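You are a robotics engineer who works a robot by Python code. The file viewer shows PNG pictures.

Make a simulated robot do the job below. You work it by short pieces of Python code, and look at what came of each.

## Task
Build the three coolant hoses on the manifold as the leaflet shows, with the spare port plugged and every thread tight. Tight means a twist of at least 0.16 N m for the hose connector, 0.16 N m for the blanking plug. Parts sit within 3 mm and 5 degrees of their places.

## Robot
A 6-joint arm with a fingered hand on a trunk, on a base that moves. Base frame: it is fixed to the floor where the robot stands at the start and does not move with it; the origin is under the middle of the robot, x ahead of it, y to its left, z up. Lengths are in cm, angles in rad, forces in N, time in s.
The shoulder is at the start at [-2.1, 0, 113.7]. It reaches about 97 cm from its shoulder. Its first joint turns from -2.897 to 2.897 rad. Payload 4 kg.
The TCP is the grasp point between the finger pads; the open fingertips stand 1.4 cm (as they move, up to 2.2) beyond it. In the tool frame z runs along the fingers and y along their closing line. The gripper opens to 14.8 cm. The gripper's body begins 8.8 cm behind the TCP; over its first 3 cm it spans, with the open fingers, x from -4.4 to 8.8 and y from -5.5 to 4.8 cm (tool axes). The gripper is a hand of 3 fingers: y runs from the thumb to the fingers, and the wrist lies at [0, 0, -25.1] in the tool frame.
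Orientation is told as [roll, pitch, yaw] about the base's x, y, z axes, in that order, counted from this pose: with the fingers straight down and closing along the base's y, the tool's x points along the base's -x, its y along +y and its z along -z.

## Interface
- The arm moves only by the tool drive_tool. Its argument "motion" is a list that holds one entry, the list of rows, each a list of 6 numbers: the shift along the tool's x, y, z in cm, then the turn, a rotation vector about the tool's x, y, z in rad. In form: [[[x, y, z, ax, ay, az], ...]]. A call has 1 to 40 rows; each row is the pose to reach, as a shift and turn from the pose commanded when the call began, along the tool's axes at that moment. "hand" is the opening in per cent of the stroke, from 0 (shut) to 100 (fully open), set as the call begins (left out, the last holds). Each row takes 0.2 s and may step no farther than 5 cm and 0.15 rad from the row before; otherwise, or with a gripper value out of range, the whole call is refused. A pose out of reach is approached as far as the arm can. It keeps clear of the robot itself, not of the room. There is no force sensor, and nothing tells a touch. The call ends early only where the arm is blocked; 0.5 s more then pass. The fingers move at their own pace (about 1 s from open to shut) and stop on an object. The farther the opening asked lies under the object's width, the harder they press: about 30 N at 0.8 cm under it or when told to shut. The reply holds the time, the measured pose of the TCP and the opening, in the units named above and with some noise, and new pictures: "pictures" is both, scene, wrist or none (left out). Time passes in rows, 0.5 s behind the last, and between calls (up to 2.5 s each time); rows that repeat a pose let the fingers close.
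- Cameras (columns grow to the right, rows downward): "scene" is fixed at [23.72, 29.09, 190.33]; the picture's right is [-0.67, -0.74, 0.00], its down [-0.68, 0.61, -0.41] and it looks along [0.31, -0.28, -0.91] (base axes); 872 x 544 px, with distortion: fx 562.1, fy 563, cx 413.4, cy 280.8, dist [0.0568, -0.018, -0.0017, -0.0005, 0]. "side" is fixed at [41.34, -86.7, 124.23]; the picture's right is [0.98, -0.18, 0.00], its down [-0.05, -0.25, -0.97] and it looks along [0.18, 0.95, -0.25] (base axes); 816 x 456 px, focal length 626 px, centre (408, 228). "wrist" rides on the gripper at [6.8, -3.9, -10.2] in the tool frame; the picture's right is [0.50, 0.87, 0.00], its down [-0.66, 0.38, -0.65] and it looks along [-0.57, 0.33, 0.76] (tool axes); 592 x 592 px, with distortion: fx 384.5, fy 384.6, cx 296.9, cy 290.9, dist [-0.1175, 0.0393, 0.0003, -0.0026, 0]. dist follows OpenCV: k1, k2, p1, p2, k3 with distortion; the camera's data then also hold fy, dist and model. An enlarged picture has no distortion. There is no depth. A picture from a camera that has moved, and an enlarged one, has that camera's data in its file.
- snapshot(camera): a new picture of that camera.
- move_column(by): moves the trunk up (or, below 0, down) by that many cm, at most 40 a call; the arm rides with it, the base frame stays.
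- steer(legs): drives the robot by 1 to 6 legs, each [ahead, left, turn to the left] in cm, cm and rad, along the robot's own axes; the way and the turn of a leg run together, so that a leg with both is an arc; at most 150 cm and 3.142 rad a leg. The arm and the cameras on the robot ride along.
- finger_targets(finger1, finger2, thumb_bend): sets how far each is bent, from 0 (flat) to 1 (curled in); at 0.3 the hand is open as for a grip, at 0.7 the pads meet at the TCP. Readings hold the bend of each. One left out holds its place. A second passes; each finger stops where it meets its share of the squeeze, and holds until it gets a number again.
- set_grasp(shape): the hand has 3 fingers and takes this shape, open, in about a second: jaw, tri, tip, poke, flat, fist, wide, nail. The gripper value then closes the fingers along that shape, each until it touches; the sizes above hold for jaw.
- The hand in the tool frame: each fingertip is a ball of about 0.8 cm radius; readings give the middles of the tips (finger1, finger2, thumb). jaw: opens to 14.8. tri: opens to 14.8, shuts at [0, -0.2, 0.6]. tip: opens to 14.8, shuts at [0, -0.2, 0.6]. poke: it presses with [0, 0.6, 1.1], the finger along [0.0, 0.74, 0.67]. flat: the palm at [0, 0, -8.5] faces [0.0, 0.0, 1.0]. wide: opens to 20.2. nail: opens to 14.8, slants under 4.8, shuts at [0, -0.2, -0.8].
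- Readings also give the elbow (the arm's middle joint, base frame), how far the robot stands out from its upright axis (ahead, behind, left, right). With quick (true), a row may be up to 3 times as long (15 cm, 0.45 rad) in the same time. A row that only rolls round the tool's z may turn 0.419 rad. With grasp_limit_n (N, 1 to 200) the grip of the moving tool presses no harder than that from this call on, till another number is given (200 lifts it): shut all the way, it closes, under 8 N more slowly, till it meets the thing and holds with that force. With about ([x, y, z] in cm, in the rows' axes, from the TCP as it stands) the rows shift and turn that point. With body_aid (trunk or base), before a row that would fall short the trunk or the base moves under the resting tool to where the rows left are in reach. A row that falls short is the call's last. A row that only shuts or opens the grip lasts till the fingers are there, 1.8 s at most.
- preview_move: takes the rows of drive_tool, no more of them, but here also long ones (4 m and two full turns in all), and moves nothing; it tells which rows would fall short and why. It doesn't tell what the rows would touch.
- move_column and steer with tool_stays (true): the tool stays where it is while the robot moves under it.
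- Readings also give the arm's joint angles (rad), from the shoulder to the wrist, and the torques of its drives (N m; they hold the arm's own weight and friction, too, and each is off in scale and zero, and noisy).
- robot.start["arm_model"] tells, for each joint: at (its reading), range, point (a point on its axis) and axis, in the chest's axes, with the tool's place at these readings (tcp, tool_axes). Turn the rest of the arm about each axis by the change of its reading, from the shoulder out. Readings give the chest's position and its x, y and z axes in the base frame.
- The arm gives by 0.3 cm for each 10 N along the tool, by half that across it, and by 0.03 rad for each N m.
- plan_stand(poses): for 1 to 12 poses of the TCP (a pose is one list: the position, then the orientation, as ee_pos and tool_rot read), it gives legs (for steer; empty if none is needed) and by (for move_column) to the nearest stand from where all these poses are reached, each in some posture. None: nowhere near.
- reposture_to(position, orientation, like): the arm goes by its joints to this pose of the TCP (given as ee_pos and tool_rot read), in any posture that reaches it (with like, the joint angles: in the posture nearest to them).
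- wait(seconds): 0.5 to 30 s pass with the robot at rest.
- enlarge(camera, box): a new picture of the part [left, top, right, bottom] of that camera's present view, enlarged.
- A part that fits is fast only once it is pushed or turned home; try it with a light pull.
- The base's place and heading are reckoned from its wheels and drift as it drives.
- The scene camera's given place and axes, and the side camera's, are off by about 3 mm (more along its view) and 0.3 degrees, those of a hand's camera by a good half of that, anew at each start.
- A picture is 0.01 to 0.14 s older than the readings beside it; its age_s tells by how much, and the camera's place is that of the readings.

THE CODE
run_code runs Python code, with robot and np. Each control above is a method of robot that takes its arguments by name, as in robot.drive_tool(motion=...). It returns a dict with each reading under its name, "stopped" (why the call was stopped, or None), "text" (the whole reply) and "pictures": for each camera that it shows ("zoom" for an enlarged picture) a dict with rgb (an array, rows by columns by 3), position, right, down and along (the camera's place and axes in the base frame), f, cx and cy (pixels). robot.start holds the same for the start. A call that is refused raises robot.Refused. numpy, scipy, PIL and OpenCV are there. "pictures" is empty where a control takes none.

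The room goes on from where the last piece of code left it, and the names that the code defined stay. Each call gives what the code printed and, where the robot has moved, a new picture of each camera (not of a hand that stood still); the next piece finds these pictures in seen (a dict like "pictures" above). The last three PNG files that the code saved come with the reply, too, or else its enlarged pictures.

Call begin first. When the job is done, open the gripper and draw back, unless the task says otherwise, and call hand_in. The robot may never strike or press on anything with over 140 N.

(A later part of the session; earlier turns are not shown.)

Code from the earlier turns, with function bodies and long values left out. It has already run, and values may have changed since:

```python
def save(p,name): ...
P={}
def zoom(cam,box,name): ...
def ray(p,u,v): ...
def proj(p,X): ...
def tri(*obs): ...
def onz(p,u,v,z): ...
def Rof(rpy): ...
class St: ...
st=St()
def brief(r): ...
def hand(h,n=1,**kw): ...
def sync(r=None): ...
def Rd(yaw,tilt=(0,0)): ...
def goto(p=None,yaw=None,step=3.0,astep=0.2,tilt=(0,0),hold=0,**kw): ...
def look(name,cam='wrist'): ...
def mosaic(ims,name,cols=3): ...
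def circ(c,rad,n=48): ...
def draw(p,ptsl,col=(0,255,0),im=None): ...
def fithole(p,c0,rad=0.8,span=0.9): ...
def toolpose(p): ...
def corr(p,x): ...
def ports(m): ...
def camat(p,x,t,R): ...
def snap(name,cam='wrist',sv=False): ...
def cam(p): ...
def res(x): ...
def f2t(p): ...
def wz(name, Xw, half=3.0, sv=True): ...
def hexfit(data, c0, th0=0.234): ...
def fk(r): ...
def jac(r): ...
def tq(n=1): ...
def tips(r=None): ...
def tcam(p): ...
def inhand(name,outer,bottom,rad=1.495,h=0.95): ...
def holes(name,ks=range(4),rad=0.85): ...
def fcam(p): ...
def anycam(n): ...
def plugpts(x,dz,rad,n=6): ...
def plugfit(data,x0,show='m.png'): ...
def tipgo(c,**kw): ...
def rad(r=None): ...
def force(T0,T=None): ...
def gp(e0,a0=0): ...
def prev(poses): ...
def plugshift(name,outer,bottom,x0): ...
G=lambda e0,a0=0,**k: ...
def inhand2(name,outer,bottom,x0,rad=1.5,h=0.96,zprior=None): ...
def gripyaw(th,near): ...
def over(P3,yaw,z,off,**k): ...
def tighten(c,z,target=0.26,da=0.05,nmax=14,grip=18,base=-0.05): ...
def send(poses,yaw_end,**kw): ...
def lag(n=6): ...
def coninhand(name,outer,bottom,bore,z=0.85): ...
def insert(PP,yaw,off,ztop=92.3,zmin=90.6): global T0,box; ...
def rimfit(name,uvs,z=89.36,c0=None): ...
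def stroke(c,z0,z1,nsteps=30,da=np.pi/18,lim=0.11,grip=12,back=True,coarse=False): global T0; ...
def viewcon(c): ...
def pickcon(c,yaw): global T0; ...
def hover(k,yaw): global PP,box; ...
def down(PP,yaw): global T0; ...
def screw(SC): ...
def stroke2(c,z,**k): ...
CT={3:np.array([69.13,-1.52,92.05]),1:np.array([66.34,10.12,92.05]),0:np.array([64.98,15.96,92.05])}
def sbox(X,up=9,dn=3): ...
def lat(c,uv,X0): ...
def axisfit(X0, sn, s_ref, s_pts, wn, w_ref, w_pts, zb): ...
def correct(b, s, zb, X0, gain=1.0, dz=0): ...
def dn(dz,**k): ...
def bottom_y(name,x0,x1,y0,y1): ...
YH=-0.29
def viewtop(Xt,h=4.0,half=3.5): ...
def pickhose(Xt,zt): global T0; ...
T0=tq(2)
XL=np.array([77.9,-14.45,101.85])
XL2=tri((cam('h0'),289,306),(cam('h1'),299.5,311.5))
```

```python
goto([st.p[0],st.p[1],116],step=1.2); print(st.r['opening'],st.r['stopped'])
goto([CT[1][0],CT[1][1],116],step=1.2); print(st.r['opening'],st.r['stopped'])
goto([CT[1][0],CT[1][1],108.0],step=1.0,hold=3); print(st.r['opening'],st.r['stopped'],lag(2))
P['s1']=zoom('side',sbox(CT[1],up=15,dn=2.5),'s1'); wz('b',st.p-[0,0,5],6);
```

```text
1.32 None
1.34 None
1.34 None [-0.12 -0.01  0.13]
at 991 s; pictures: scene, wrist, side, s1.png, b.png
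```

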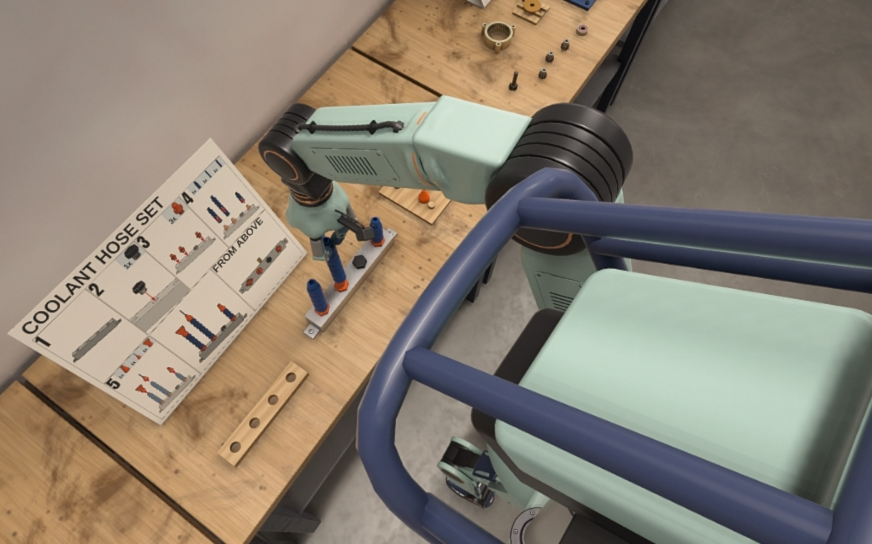

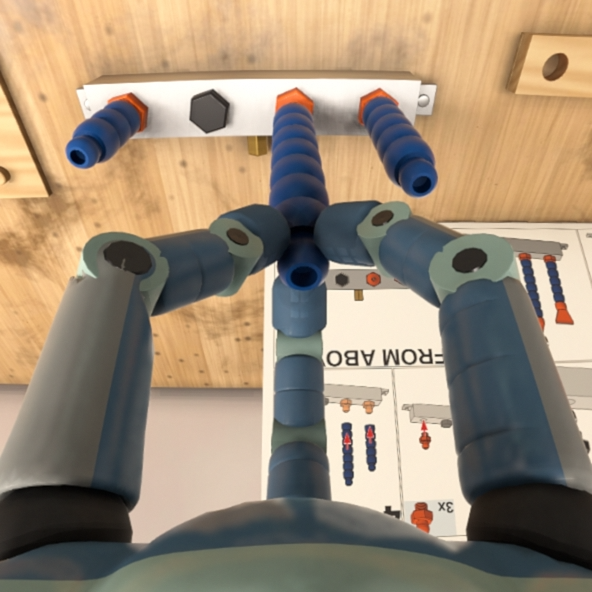

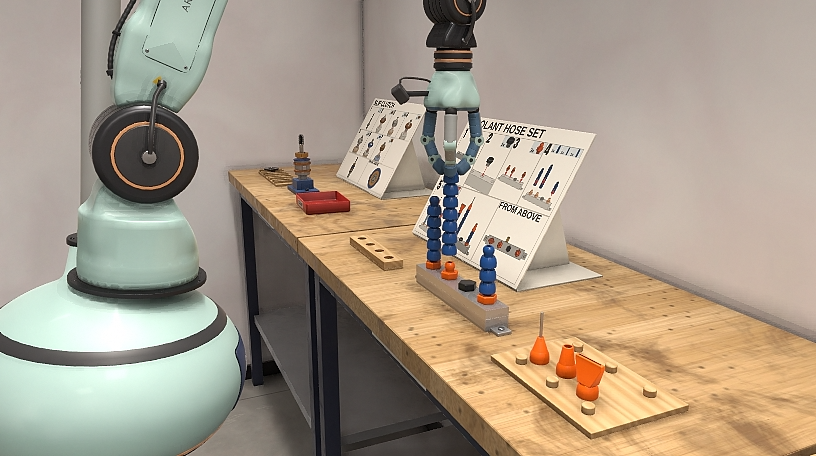

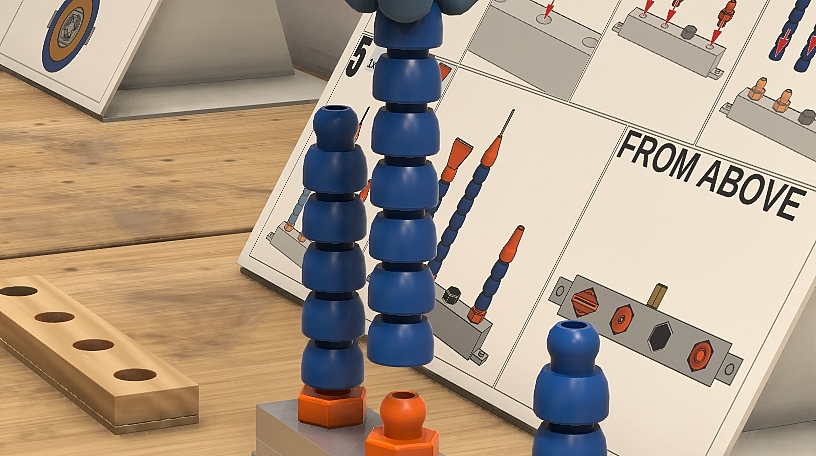

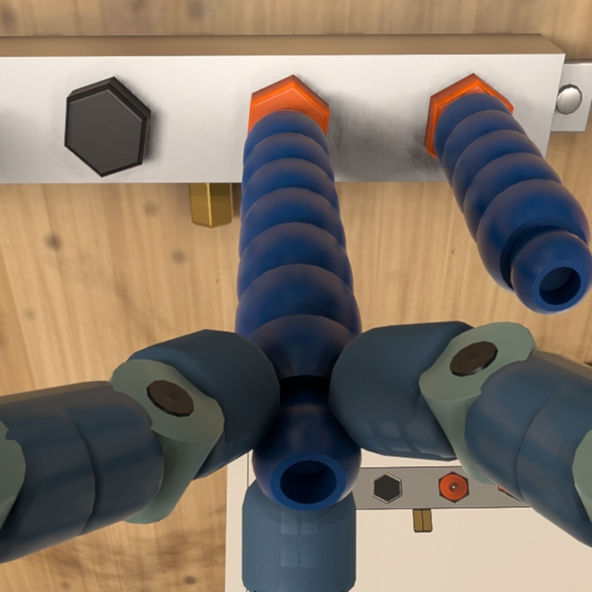

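```python
b,s=axisfit(CT[1],'s1',(403,412),[(400.5,352),(401.5,300),(403,247),(404,193),(405.5,140),(406.5,88),(408,35)],'b',(289,120),[(286,150),(288,180),(290,207),(292,238),(294,272),(296,312),(308,483)],93.3)
r=correct(b,s,93.3,CT[1],dz=-0.6); print(st.p,st.tilt,lag(2))
P['s2']=zoom('side',sbox(CT[1],up=8,dn=2.5),'s2'); wz('b',st.p-[0,0,8],5);
```

```text
ref 0.09 91.36 pts [[0.22, 93.74], [0.22, 95.79], [0.2, 97.85], [0.19, 99.93], [0.17, 101.95], [0.17, 103.91], [0.15, 105.89]]
 ref -0.09 89.62 pts [[-0.18, 92.75], [-0.12, 95.37], [-0.07, 97.4], [-0.03, 99.4], [0.01, 101.29], [0.04, 103.19], [0.18, 108.74]]
offset [-0.179 -0.126] slope [0.013  0.0265]
[ 66.32680333   9.85617949 107.39924854] [ 0.02650158 -0.01304047] [-0.11  0.04  0.17]
at 993 s; pictures: scene, wrist, side, s2.png, b.png
```

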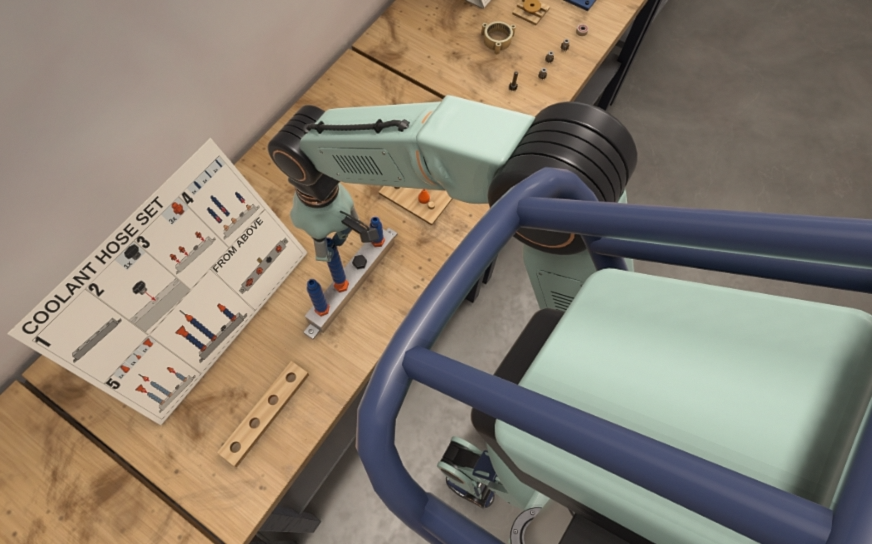

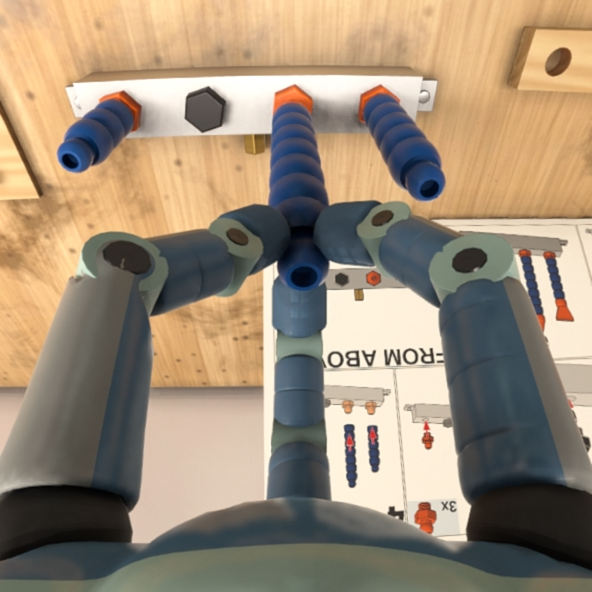

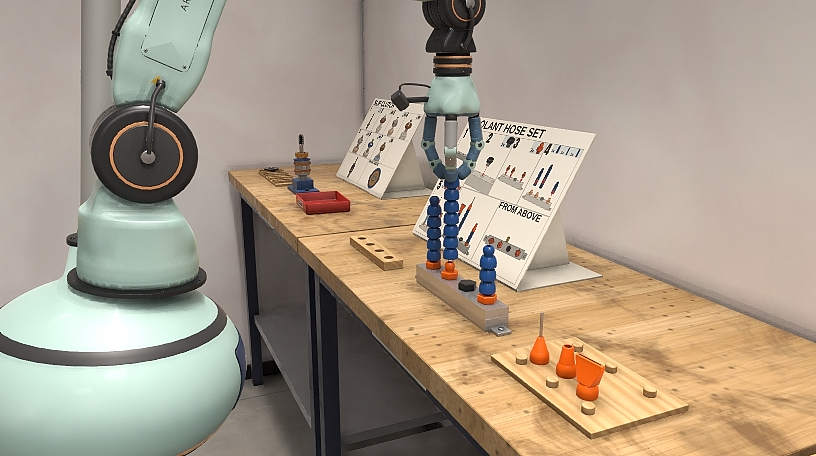

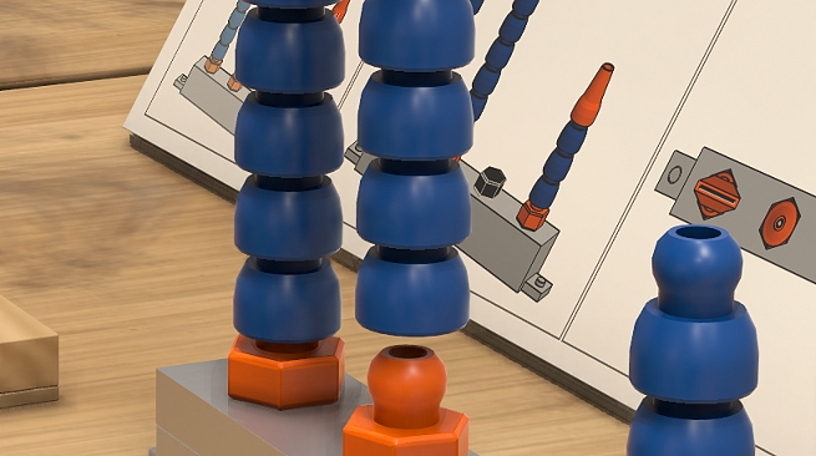

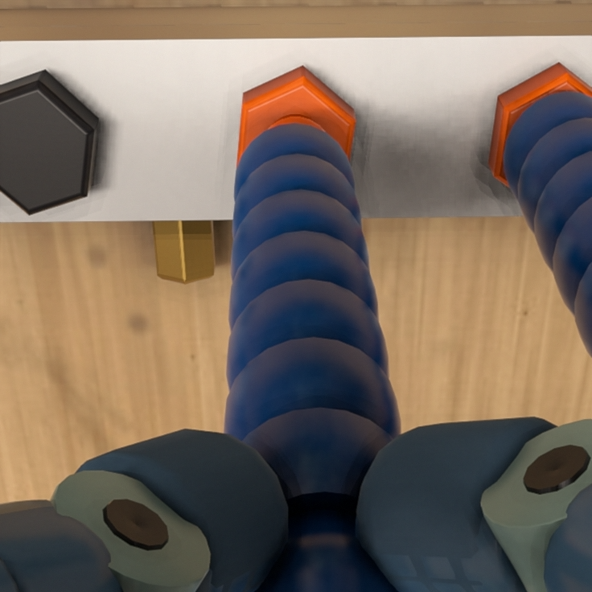

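```python
goto(st.p+[-0.09,0.03,-0.4],tilt=st.tilt,hold=1); T0=tq(2)
P['s2']=zoom('side',sbox(CT[1],up=8,dn=2.5),'s2')
for i in range(20):
    dn(0.12); F=force(T0); print(round(st.p[2],2),F.round(1),st.r['opening'])
    if F[2]>5 or np.hypot(F[0],F[1])>5: break
P['s3']=zoom('side',sbox(CT[1],up=15,dn=2.5),'s3'); print(lag(2))
```

```text
106.88 [ 0.1  0.1 -0.2] 1.33
106.76 [ 0.1  0.  -0. ] 1.31
106.64 [ 0.2  0.1 -0.3] 1.31
106.52 [ 0.2  0.1 -0.5] 1.35
106.4 [0.2 0.1 0.3] 1.23
106.28 [ 0.1  0.1 -0.3] 1.28
106.16 [ 0.1  0.  -0.7] 1.3
106.04 [ 0.   0.  -0.1] 1.22
105.92 [ 0.1  0.1 -0.8] 1.24
105.8 [ 0.2  0.1 -1. ] 1.25
105.68 [ 0.1 -0.  -0.8] 1.31
105.56 [ 0.3 -0.1  2.5] 1.25
105.44 [-0.3 -0.9  5.3] 1.32
[0.11 0.04 0.07]
at 1003 s; pictures: scene, wrist, side, s2.png, s3.png
```

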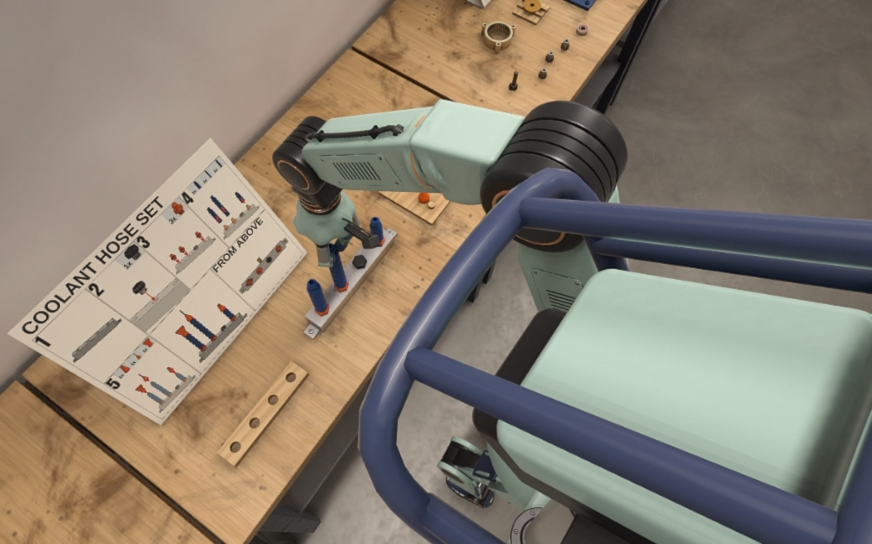

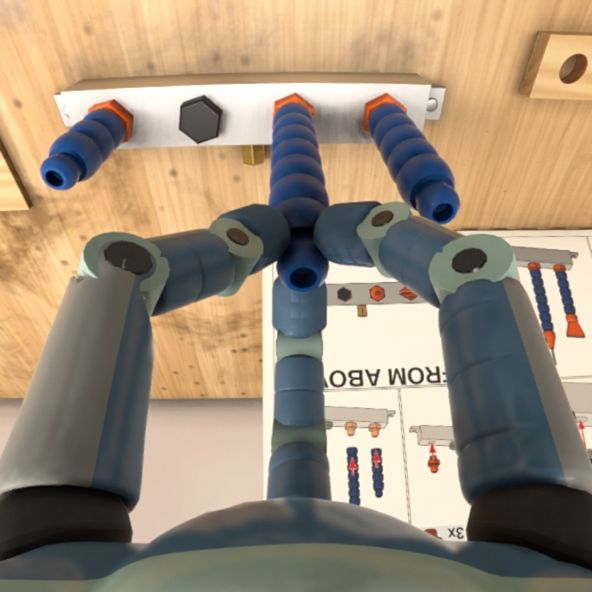

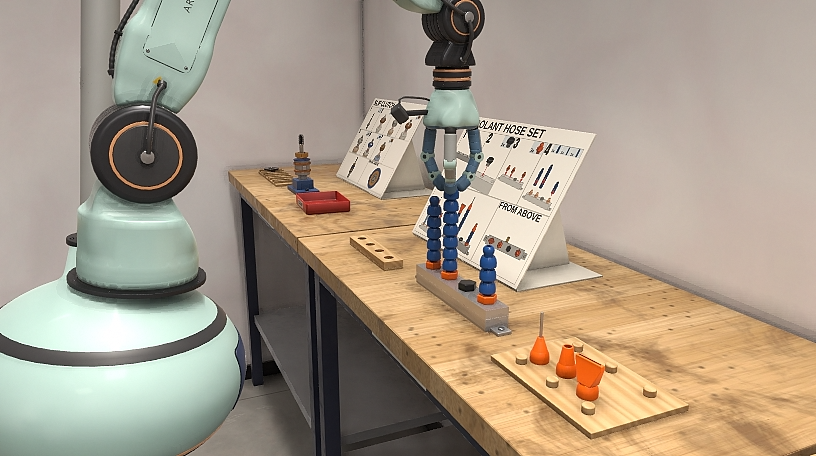

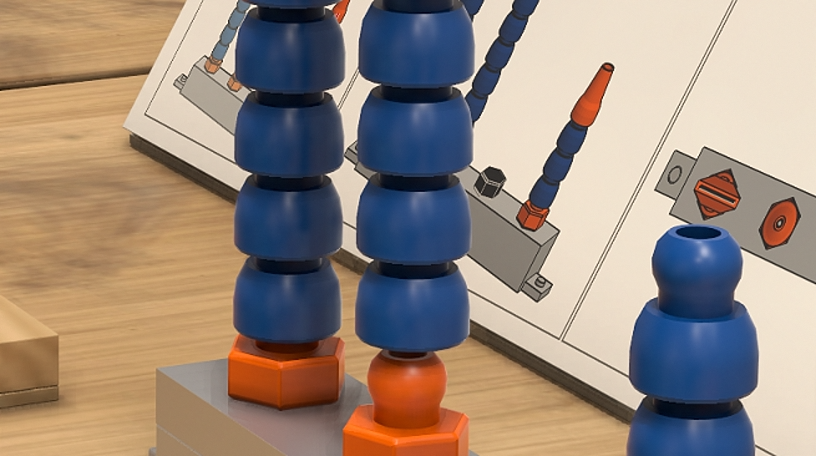

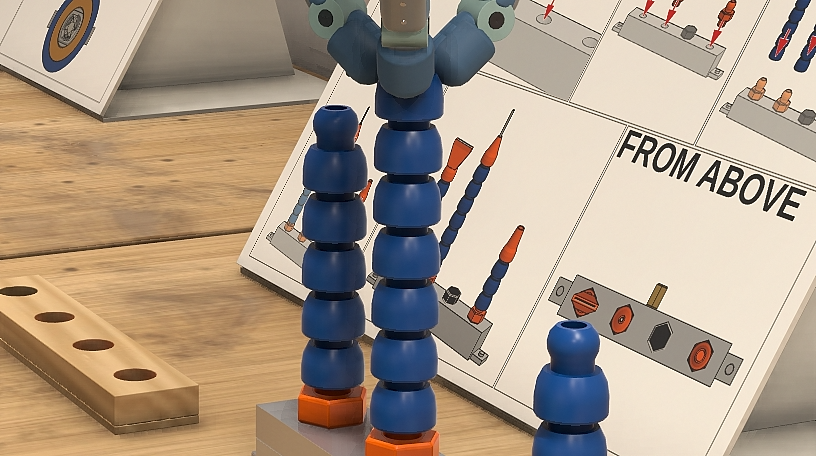

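```python
def home(X0,fmax=17,grip=25,pull=6.5,rise=1.3):
    hand(0,grasp_limit_n=grip,n=3); print(st.r['opening'],force(T0).round(1))
    for i in range(9):
        dn(0.1); F=force(T0); print(round(st.p[2],2),F.round(1),st.r['opening'],lag(1))
        if F[2]>fmax or np.hypot(F[0],F[1])>6: break
    P['s4']=zoom('side',sbox(X0,up=4,dn=2.5),'s4'); z0=st.p[2]
    for i in range(16):
        dn(-0.1); F=force(T0); print(round(st.p[2],2),F.round(1),st.r['opening'],lag(1))
        if F[2]<-pull or st.p[2]>z0+rise: break
    P['s5']=zoom('side',sbox(X0,up=4,dn=2.5),'s5')
home(CT[1])
```

```text
1.4 [-1.  -1.3  5.5]
105.34 [-1.  -0.9  5.4] 1.38 [ 0.02 -0.01  0.31]
105.24 [-0.4 -2.7  7.2] 1.38 [0.   0.02 0.4 ]
105.14 [-0.4 -2.8  7.6] 1.38 [0.01 0.01 0.5 ]
105.04 [-0.1 -2.7 10.1] 1.38 [0.   0.04 0.59]
104.94 [ 1.  -2.  12.2] 1.33 [-0.01  0.04  0.69]
104.84 [ 0.1 -3.1 14.5] 1.4 [0.   0.05 0.67]
104.74 [-0.  -3.  16.7] 1.42 [0.   0.06 0.75]
104.64 [-0.2 -2.6 18.5] 1.46 [-0.01  0.07  0.83]
104.74 [ 0.2 -3.  16.1] 1.46 [-0.02  0.1   0.74]
104.84 [-0.2 -0.5 14.6] 1.45 [-0.01  0.07  0.64]
104.94 [-1.6 -1.3 15. ] 1.45 [0.01 0.07 0.54]
105.04 [-0.5  0.3 11.6] 1.45 [0.   0.05 0.45]
105.14 [0.1 0.8 8.2] 1.43 [0.   0.05 0.35]
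105.24 [0.2 0.3 7.5] 1.42 [-0.01  0.06  0.26]
105.34 [0.3 0.6 3.6] 1.42 [-0.01  0.05  0.17]
105.44 [0.1 0.6 2.2] 1.42 [-0.01  0.05  0.07]
105.54 [ 0.4  0.9 -1. ] 1.43 [-0.02  0.05 -0.02]
105.64 [ 0.5  0.7 -3.7] 1.42 [-0.02  0.05 -0.11]
105.74 [ 0.3  0.4 -6.6] 1.4 [-0.01  0.04 -0.19]
at 1014 s; pictures: scene, wrist, side, s4.png, s5.png
```

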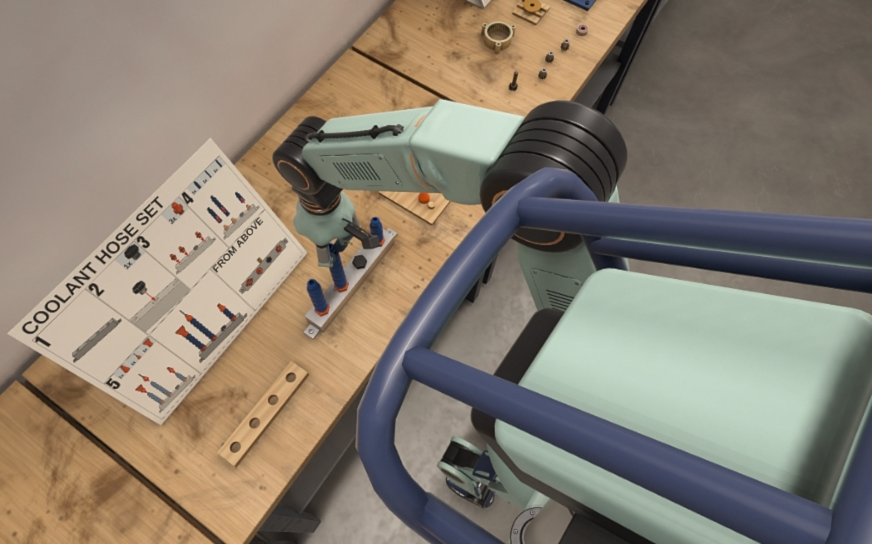

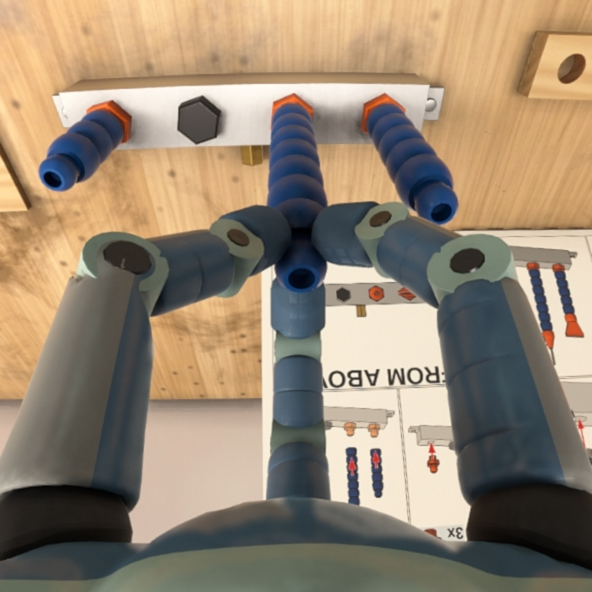

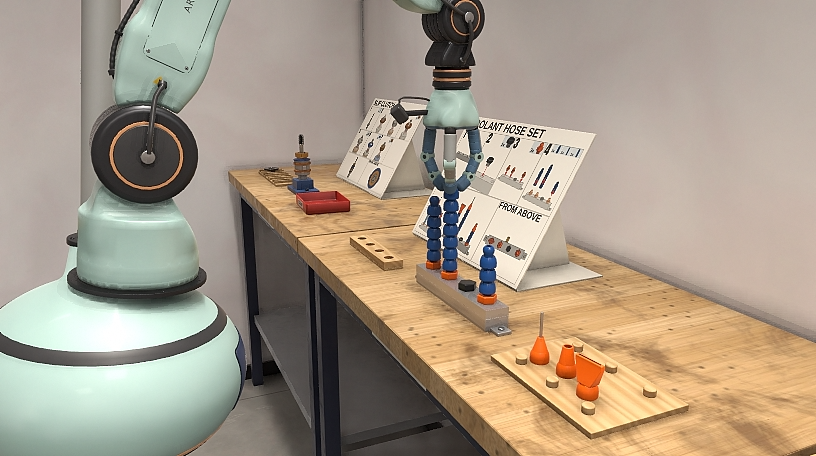

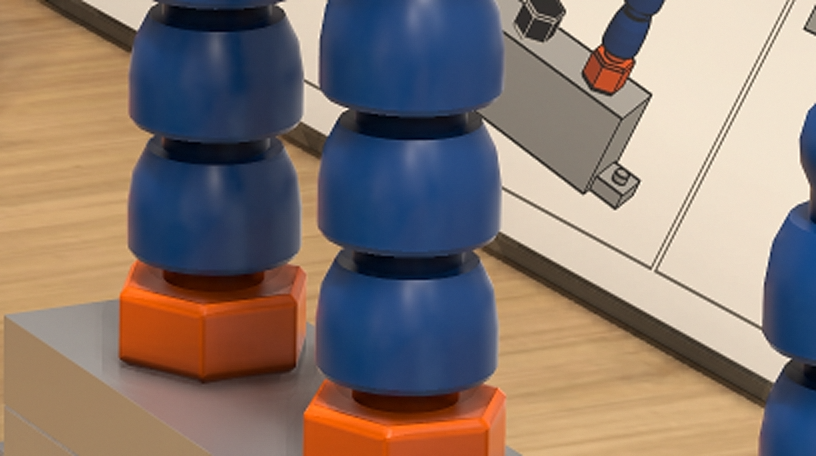

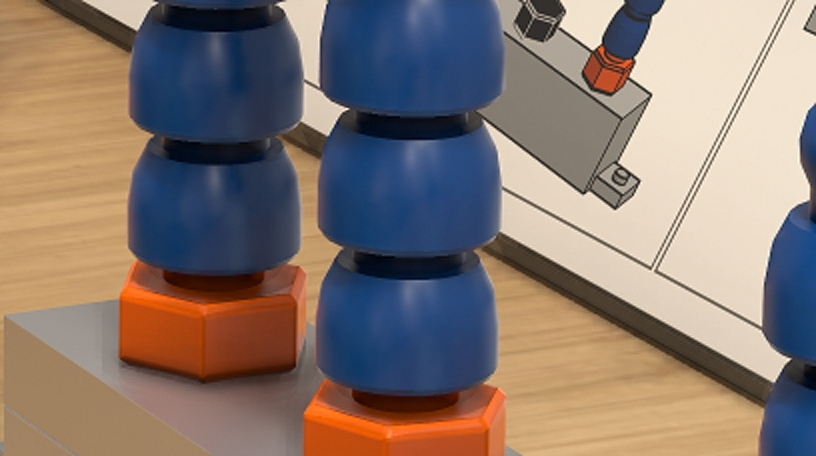

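```python
dn(0.22,hold=1); print(force(T0).round(1))
hand(0,grasp_limit_n=6,n=2); hand(22,n=2); dn(-4,step=0.8); st.tilt=np.zeros(2)
goto([CT[1][0],CT[1][1],111],step=1.5,hold=2)
P['s6']=zoom('side',sbox(CT[1],up=16,dn=2.5),'s6')
wz('h0',[65.7,13,104],6.5); goto(yaw=YH-2.9,astep=0.3,hold=2); wz('h1',[65.7,13,104],6.5); print(lag(3))
```

```text
[-0.2  0.  -1.5]
[-0.    0.12 -0.02]
at 1021 s; pictures: scene, wrist, side, s6.png, h0.png, h1.png
```

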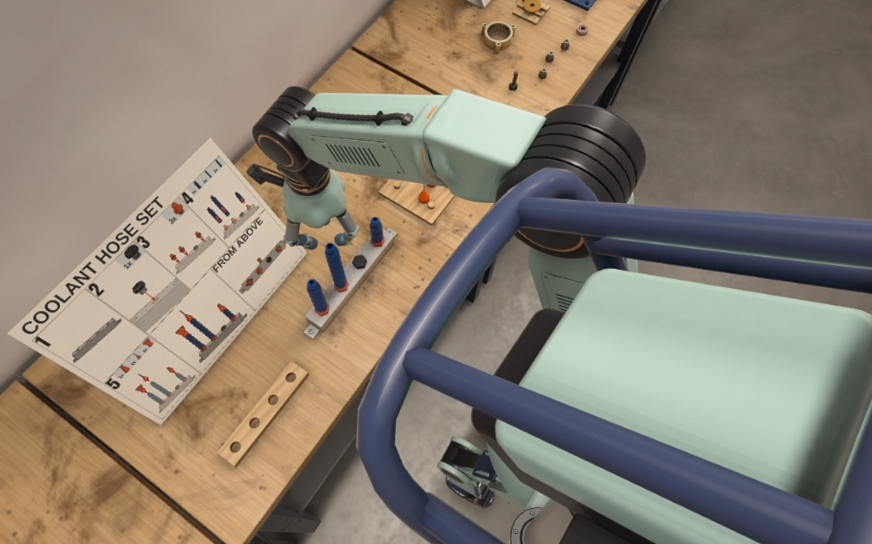

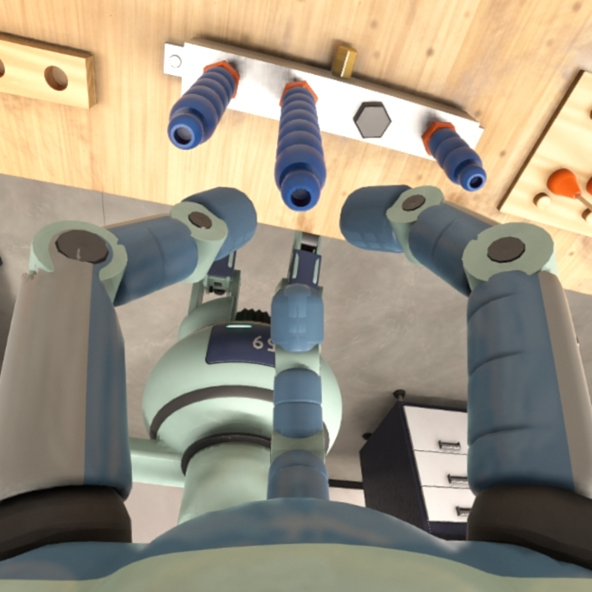

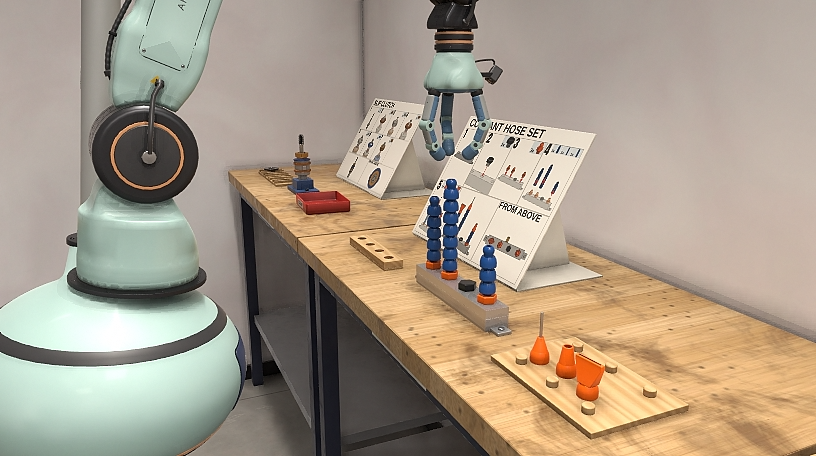

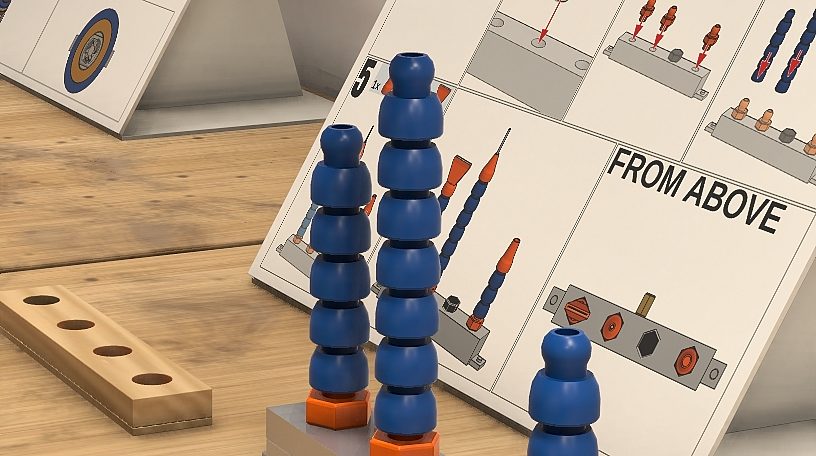

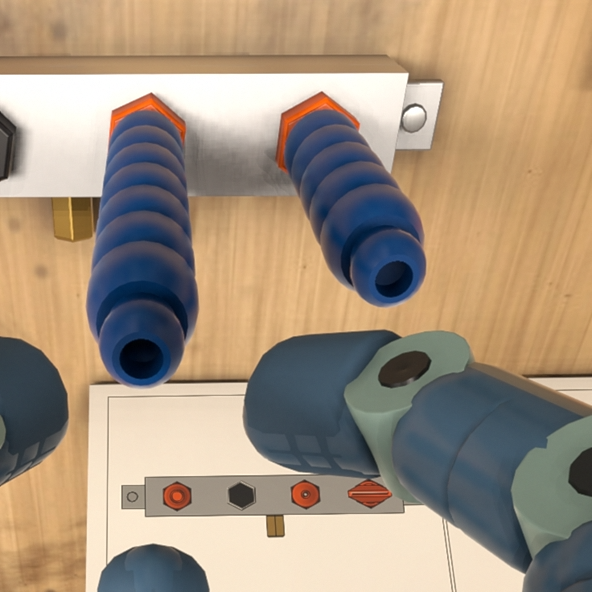

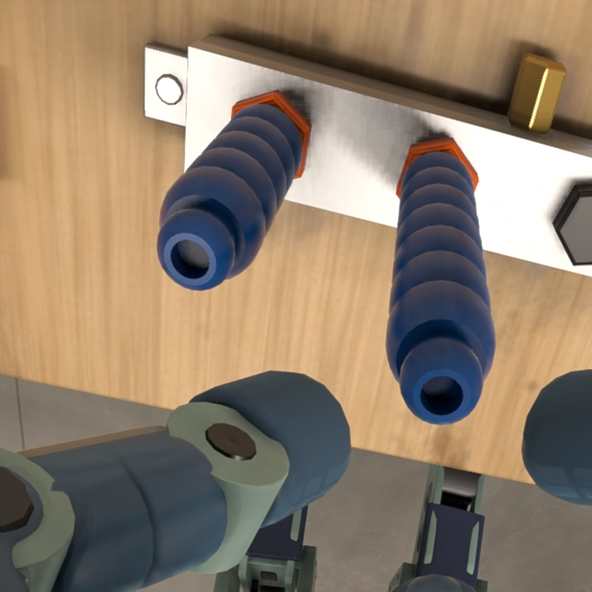

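```python
HT={}
a=tri((cam('h0'),141,358.5),(cam('h1'),441.5,395)); print(a); HT[1]=a[0]
a=tri((cam('h0'),394,278.5),(cam('h1'),190,259)); print(a); HT[0]=a[0]
HT[3]=np.array([69.2,-1.55,98.05])
goto(yaw=YH,astep=0.3)
XF=np.array([73.6,-25.9,91.4])
goto([72,-21,111],step=3); goto([73.0,-22.5,100],step=2,hold=2)
wz('n0',[73,-22.5,89],7); P['s1']=zoom('side',[500,300,680,410],'s1')
goto(yaw=YH-2.6,astep=0.3,hold=2); wz('n1',[73,-22.5,89],7); print(lag(3))
```

```text
(array([ 66.38,   9.92, 106.29]), [0.04, 0.04])
(array([ 65.  ,  15.7 , 102.37]), [0.01, 0.01])
[-0.05  0.18 -0.13]
at 1031 s; pictures: scene, wrist, side, n0.png, s1.png, n1.png
```

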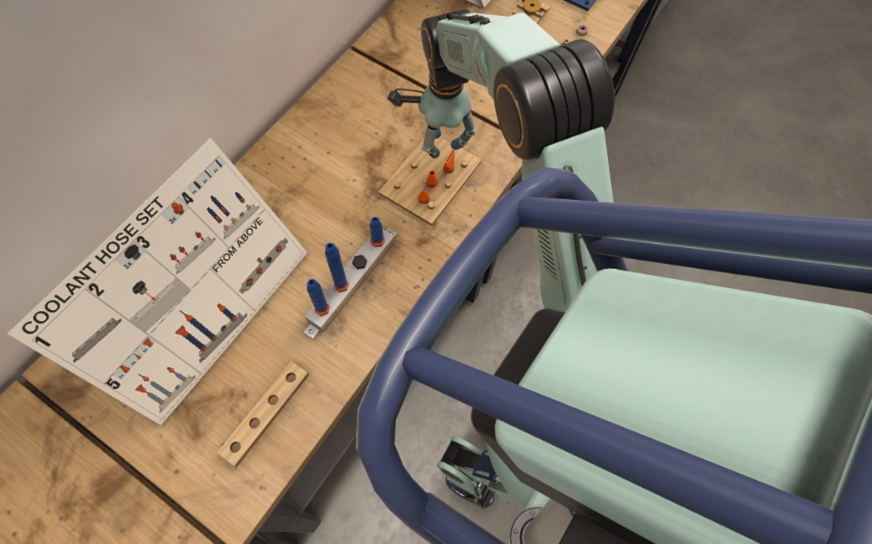

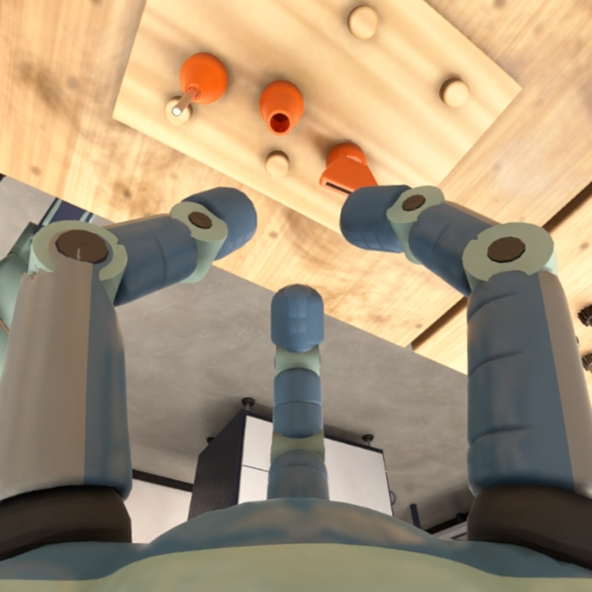

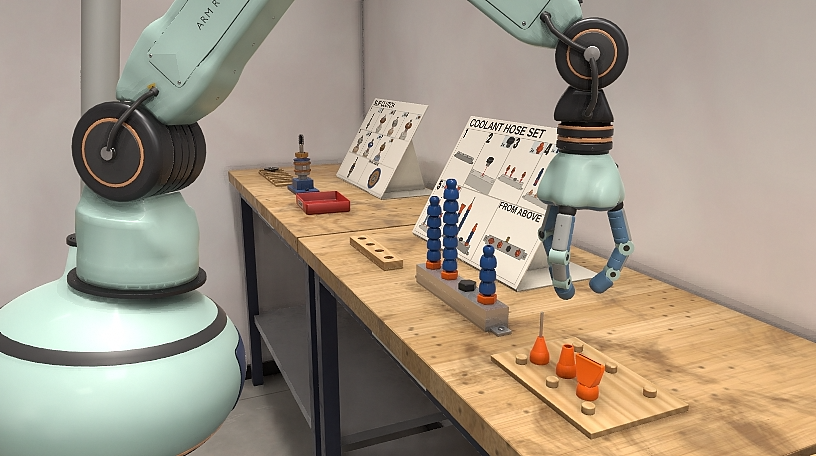

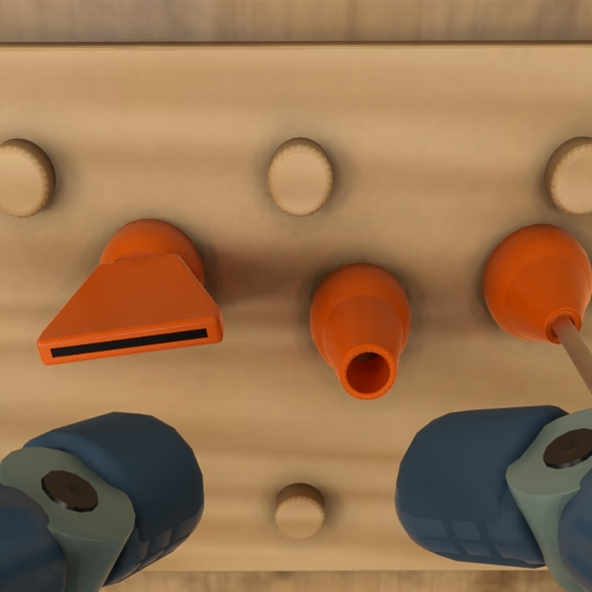

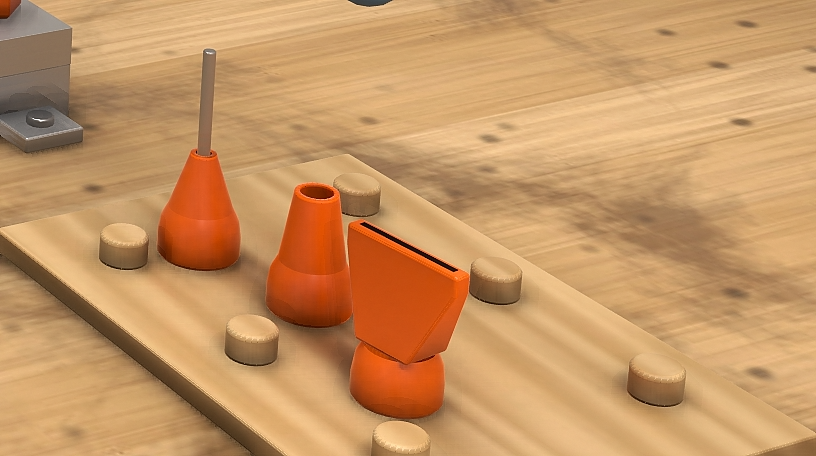

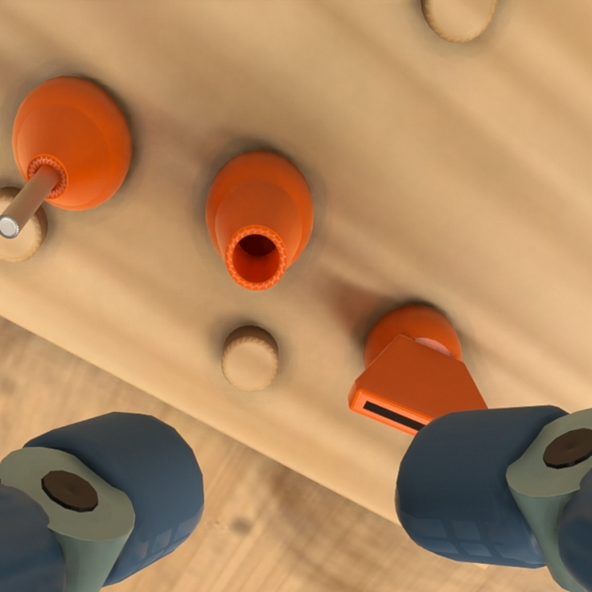

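```python
NZ={}
a=tri((cam('n0'),368,372),(cam('n1'),256,257)); print('round',a); NZ['round']=a[0]
a=tri((cam('n0'),565,325),(cam('n1'),47,176)); print('needle',a); NZ['needle']=a[0]
a=tri((cam('n0'),207,333),(cam('n1'),366,404)); print('flat end',a); zf=a[0][2]
e1=onz(cam('n0'),207,333,zf); e2=onz(cam('n0'),51,353,zf); print(e1,e2,(e1+e2)/2,np.degrees(np.arctan2(*(e1-e2)[[1,0]])))
XF=(e1+e2)/2
goto([XF[0],XF[1],97.5],step=1.5,hold=2); wz('f1',XF-[0,0,1.5],4.5); l1=lag(2)
goto(yaw=YH,astep=0.3,hold=2); wz('f0',XF-[0,0,1.5],4.5); print(l1,lag(3))
```

```text
round (array([ 73.55, -20.71,  90.37]), [0.07, 0.07])
needle (array([ 71.61, -16.61,  90.  ]), [0.11, 0.11])
flat end (array([ 73.16, -24.49,  91.23]), [0.08, 0.08])
[ 73.11 -24.42  91.23] [ 74.32 -27.66  91.23] [ 73.715 -26.04   91.23 ] 110.47848752818834
[ 0.01  0.13 -0.  ] [0.07 0.02 0.04]
at 1035 s; pictures: scene, wrist, side, f1.png, f0.png
```

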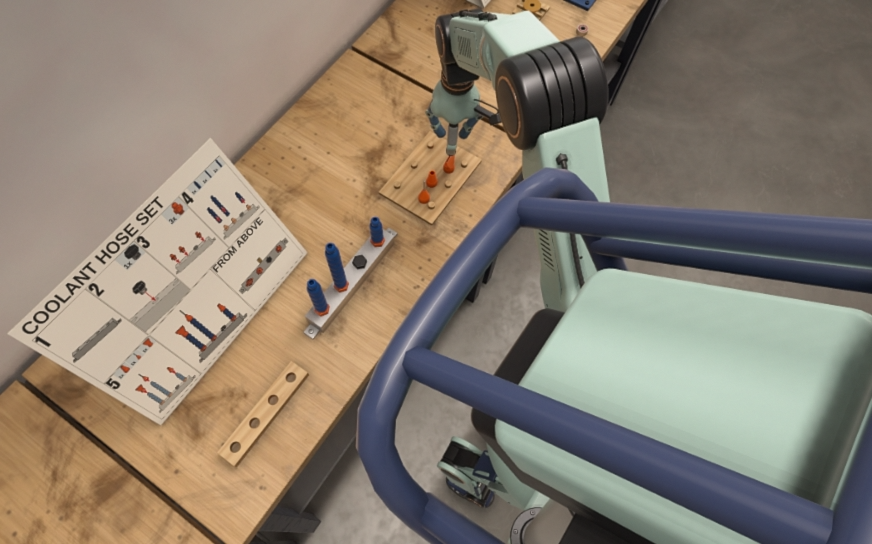

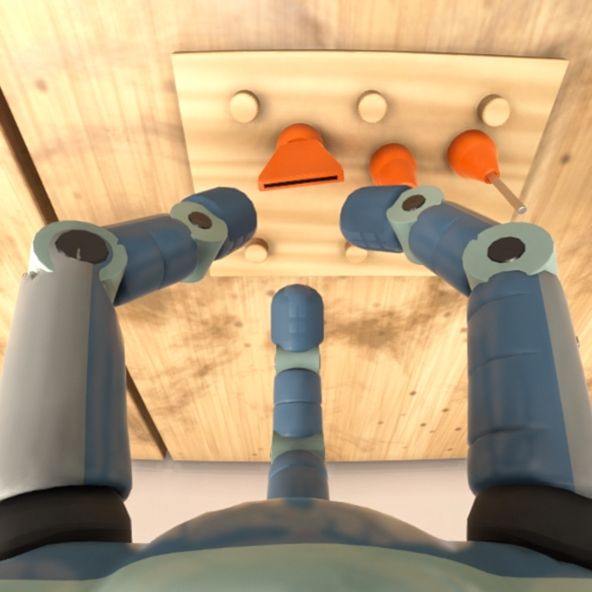

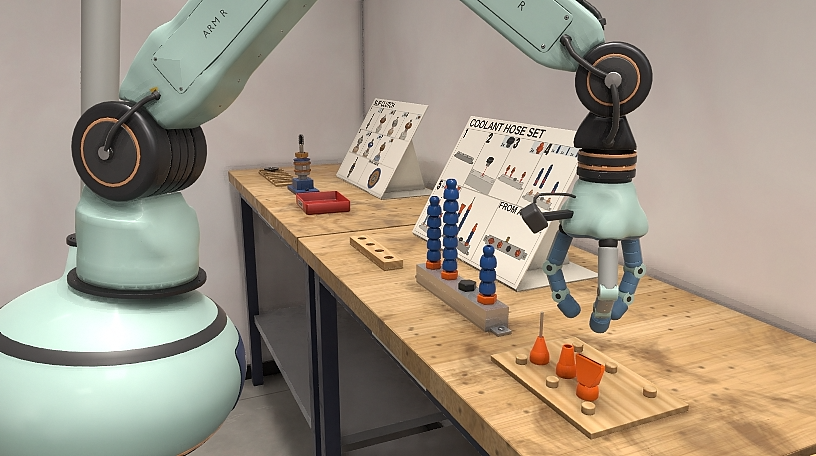

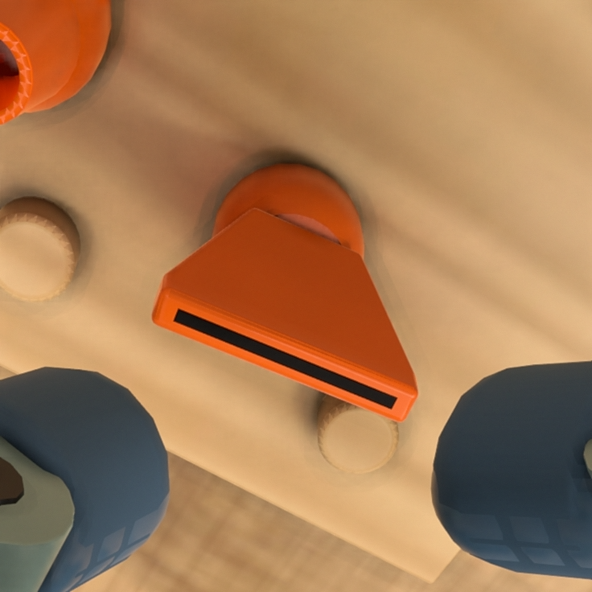

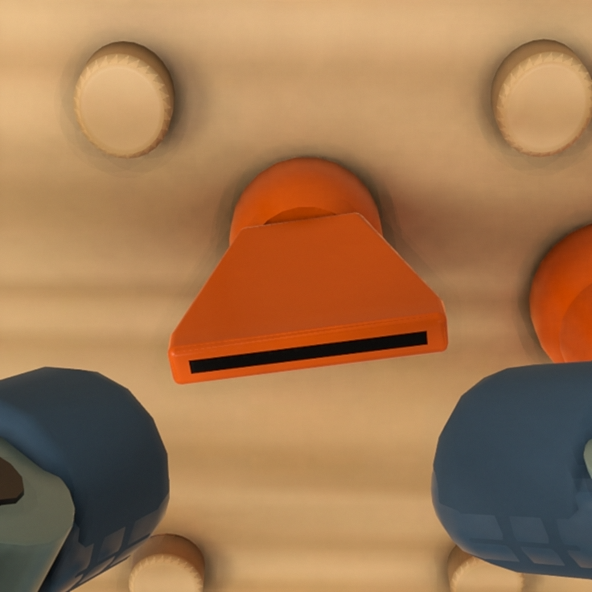

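```python
A=tri((cam('f0'),427,338),(cam('f1'),176,315)); B=tri((cam('f0'),190,367),(cam('f1'),395,403)); print(A,B)
XF=(A[0]+B[0])/2; print(XF,np.degrees(np.arctan2(*(A[0]-B[0])[[1,0]])))
for n,(a,b_) in {'f0':((427,338),(190,367)),'f1':((176,315),(395,403))}.items():
    e1=onz(cam(n),*a,XF[2]); e2=onz(cam(n),*b_,XF[2]); print(n,(e1+e2)/2,np.degrees(np.arctan2(*(e1-e2)[[1,0]])))
pg=tri((cam('f0'),123,108),(cam('f1'),357,439)); print(pg)
pg2=tri((cam('f0'),543,105),(cam('f1'),27,257)); print(pg2)
zp=pg[0][2]
PEG=[pg[0],pg2[0],onz(cam('n0'),300,516,zp),onz(cam('n0'),587,180,zp),onz(cam('f0'),166,578,zp)]
print(np.round(PEG,2))
print(tips())
print('manifold dir',np.degrees(np.arctan2(*(CT[0]-CT[3])[[1,0]])))
```

```text
(array([ 73.01, -24.37,  91.55]), [0.05, 0.05]) (array([ 74.21, -27.51,  91.53]), [0.05, 0.05])
[ 73.61 -25.94  91.54] 110.91513662903299
f0 [ 73.58 -25.9   91.54] 110.5960283111485
f1 [ 73.63 -25.98  91.54] 110.91513662903321
(array([ 72.11, -29.13,  87.83]), [0.05, 0.05])
(array([ 70.62, -22.9 ,  87.73]), [0.02, 0.02])
[[ 72.11 -29.13  87.83]
 [ 70.62 -22.9   87.73]
 [ 79.21 -20.88  87.83]
 [ 69.03 -16.59  87.83]
 [ 80.52 -27.05  87.83]]
[[ 2.01  1.29  0.47]
 [-2.03  1.25  0.54]
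 [ 0.02 -2.42  0.57]]
manifold dir 103.35556419292729
at 1035 s; pictures: none, as the robot has not moved
```

```python
NZ['flat']=XF
XR=NZ['round']
goto([XR[0],XR[1],97.5],step=1.5)
goto(yaw=-2.58,astep=0.3,hold=2); wz('r1',XR-[0,0,1.5],4.5); l1=lag(2)
goto(yaw=0.56,astep=0.3,hold=2); wz('r0',XR-[0,0,1.5],4.5); print(l1,lag(3))
```

```text
[-0.    0.12  0.13] [-0.04  0.09  0.02]
at 1041 s; pictures: scene, wrist, side, r1.png, r0.png
```

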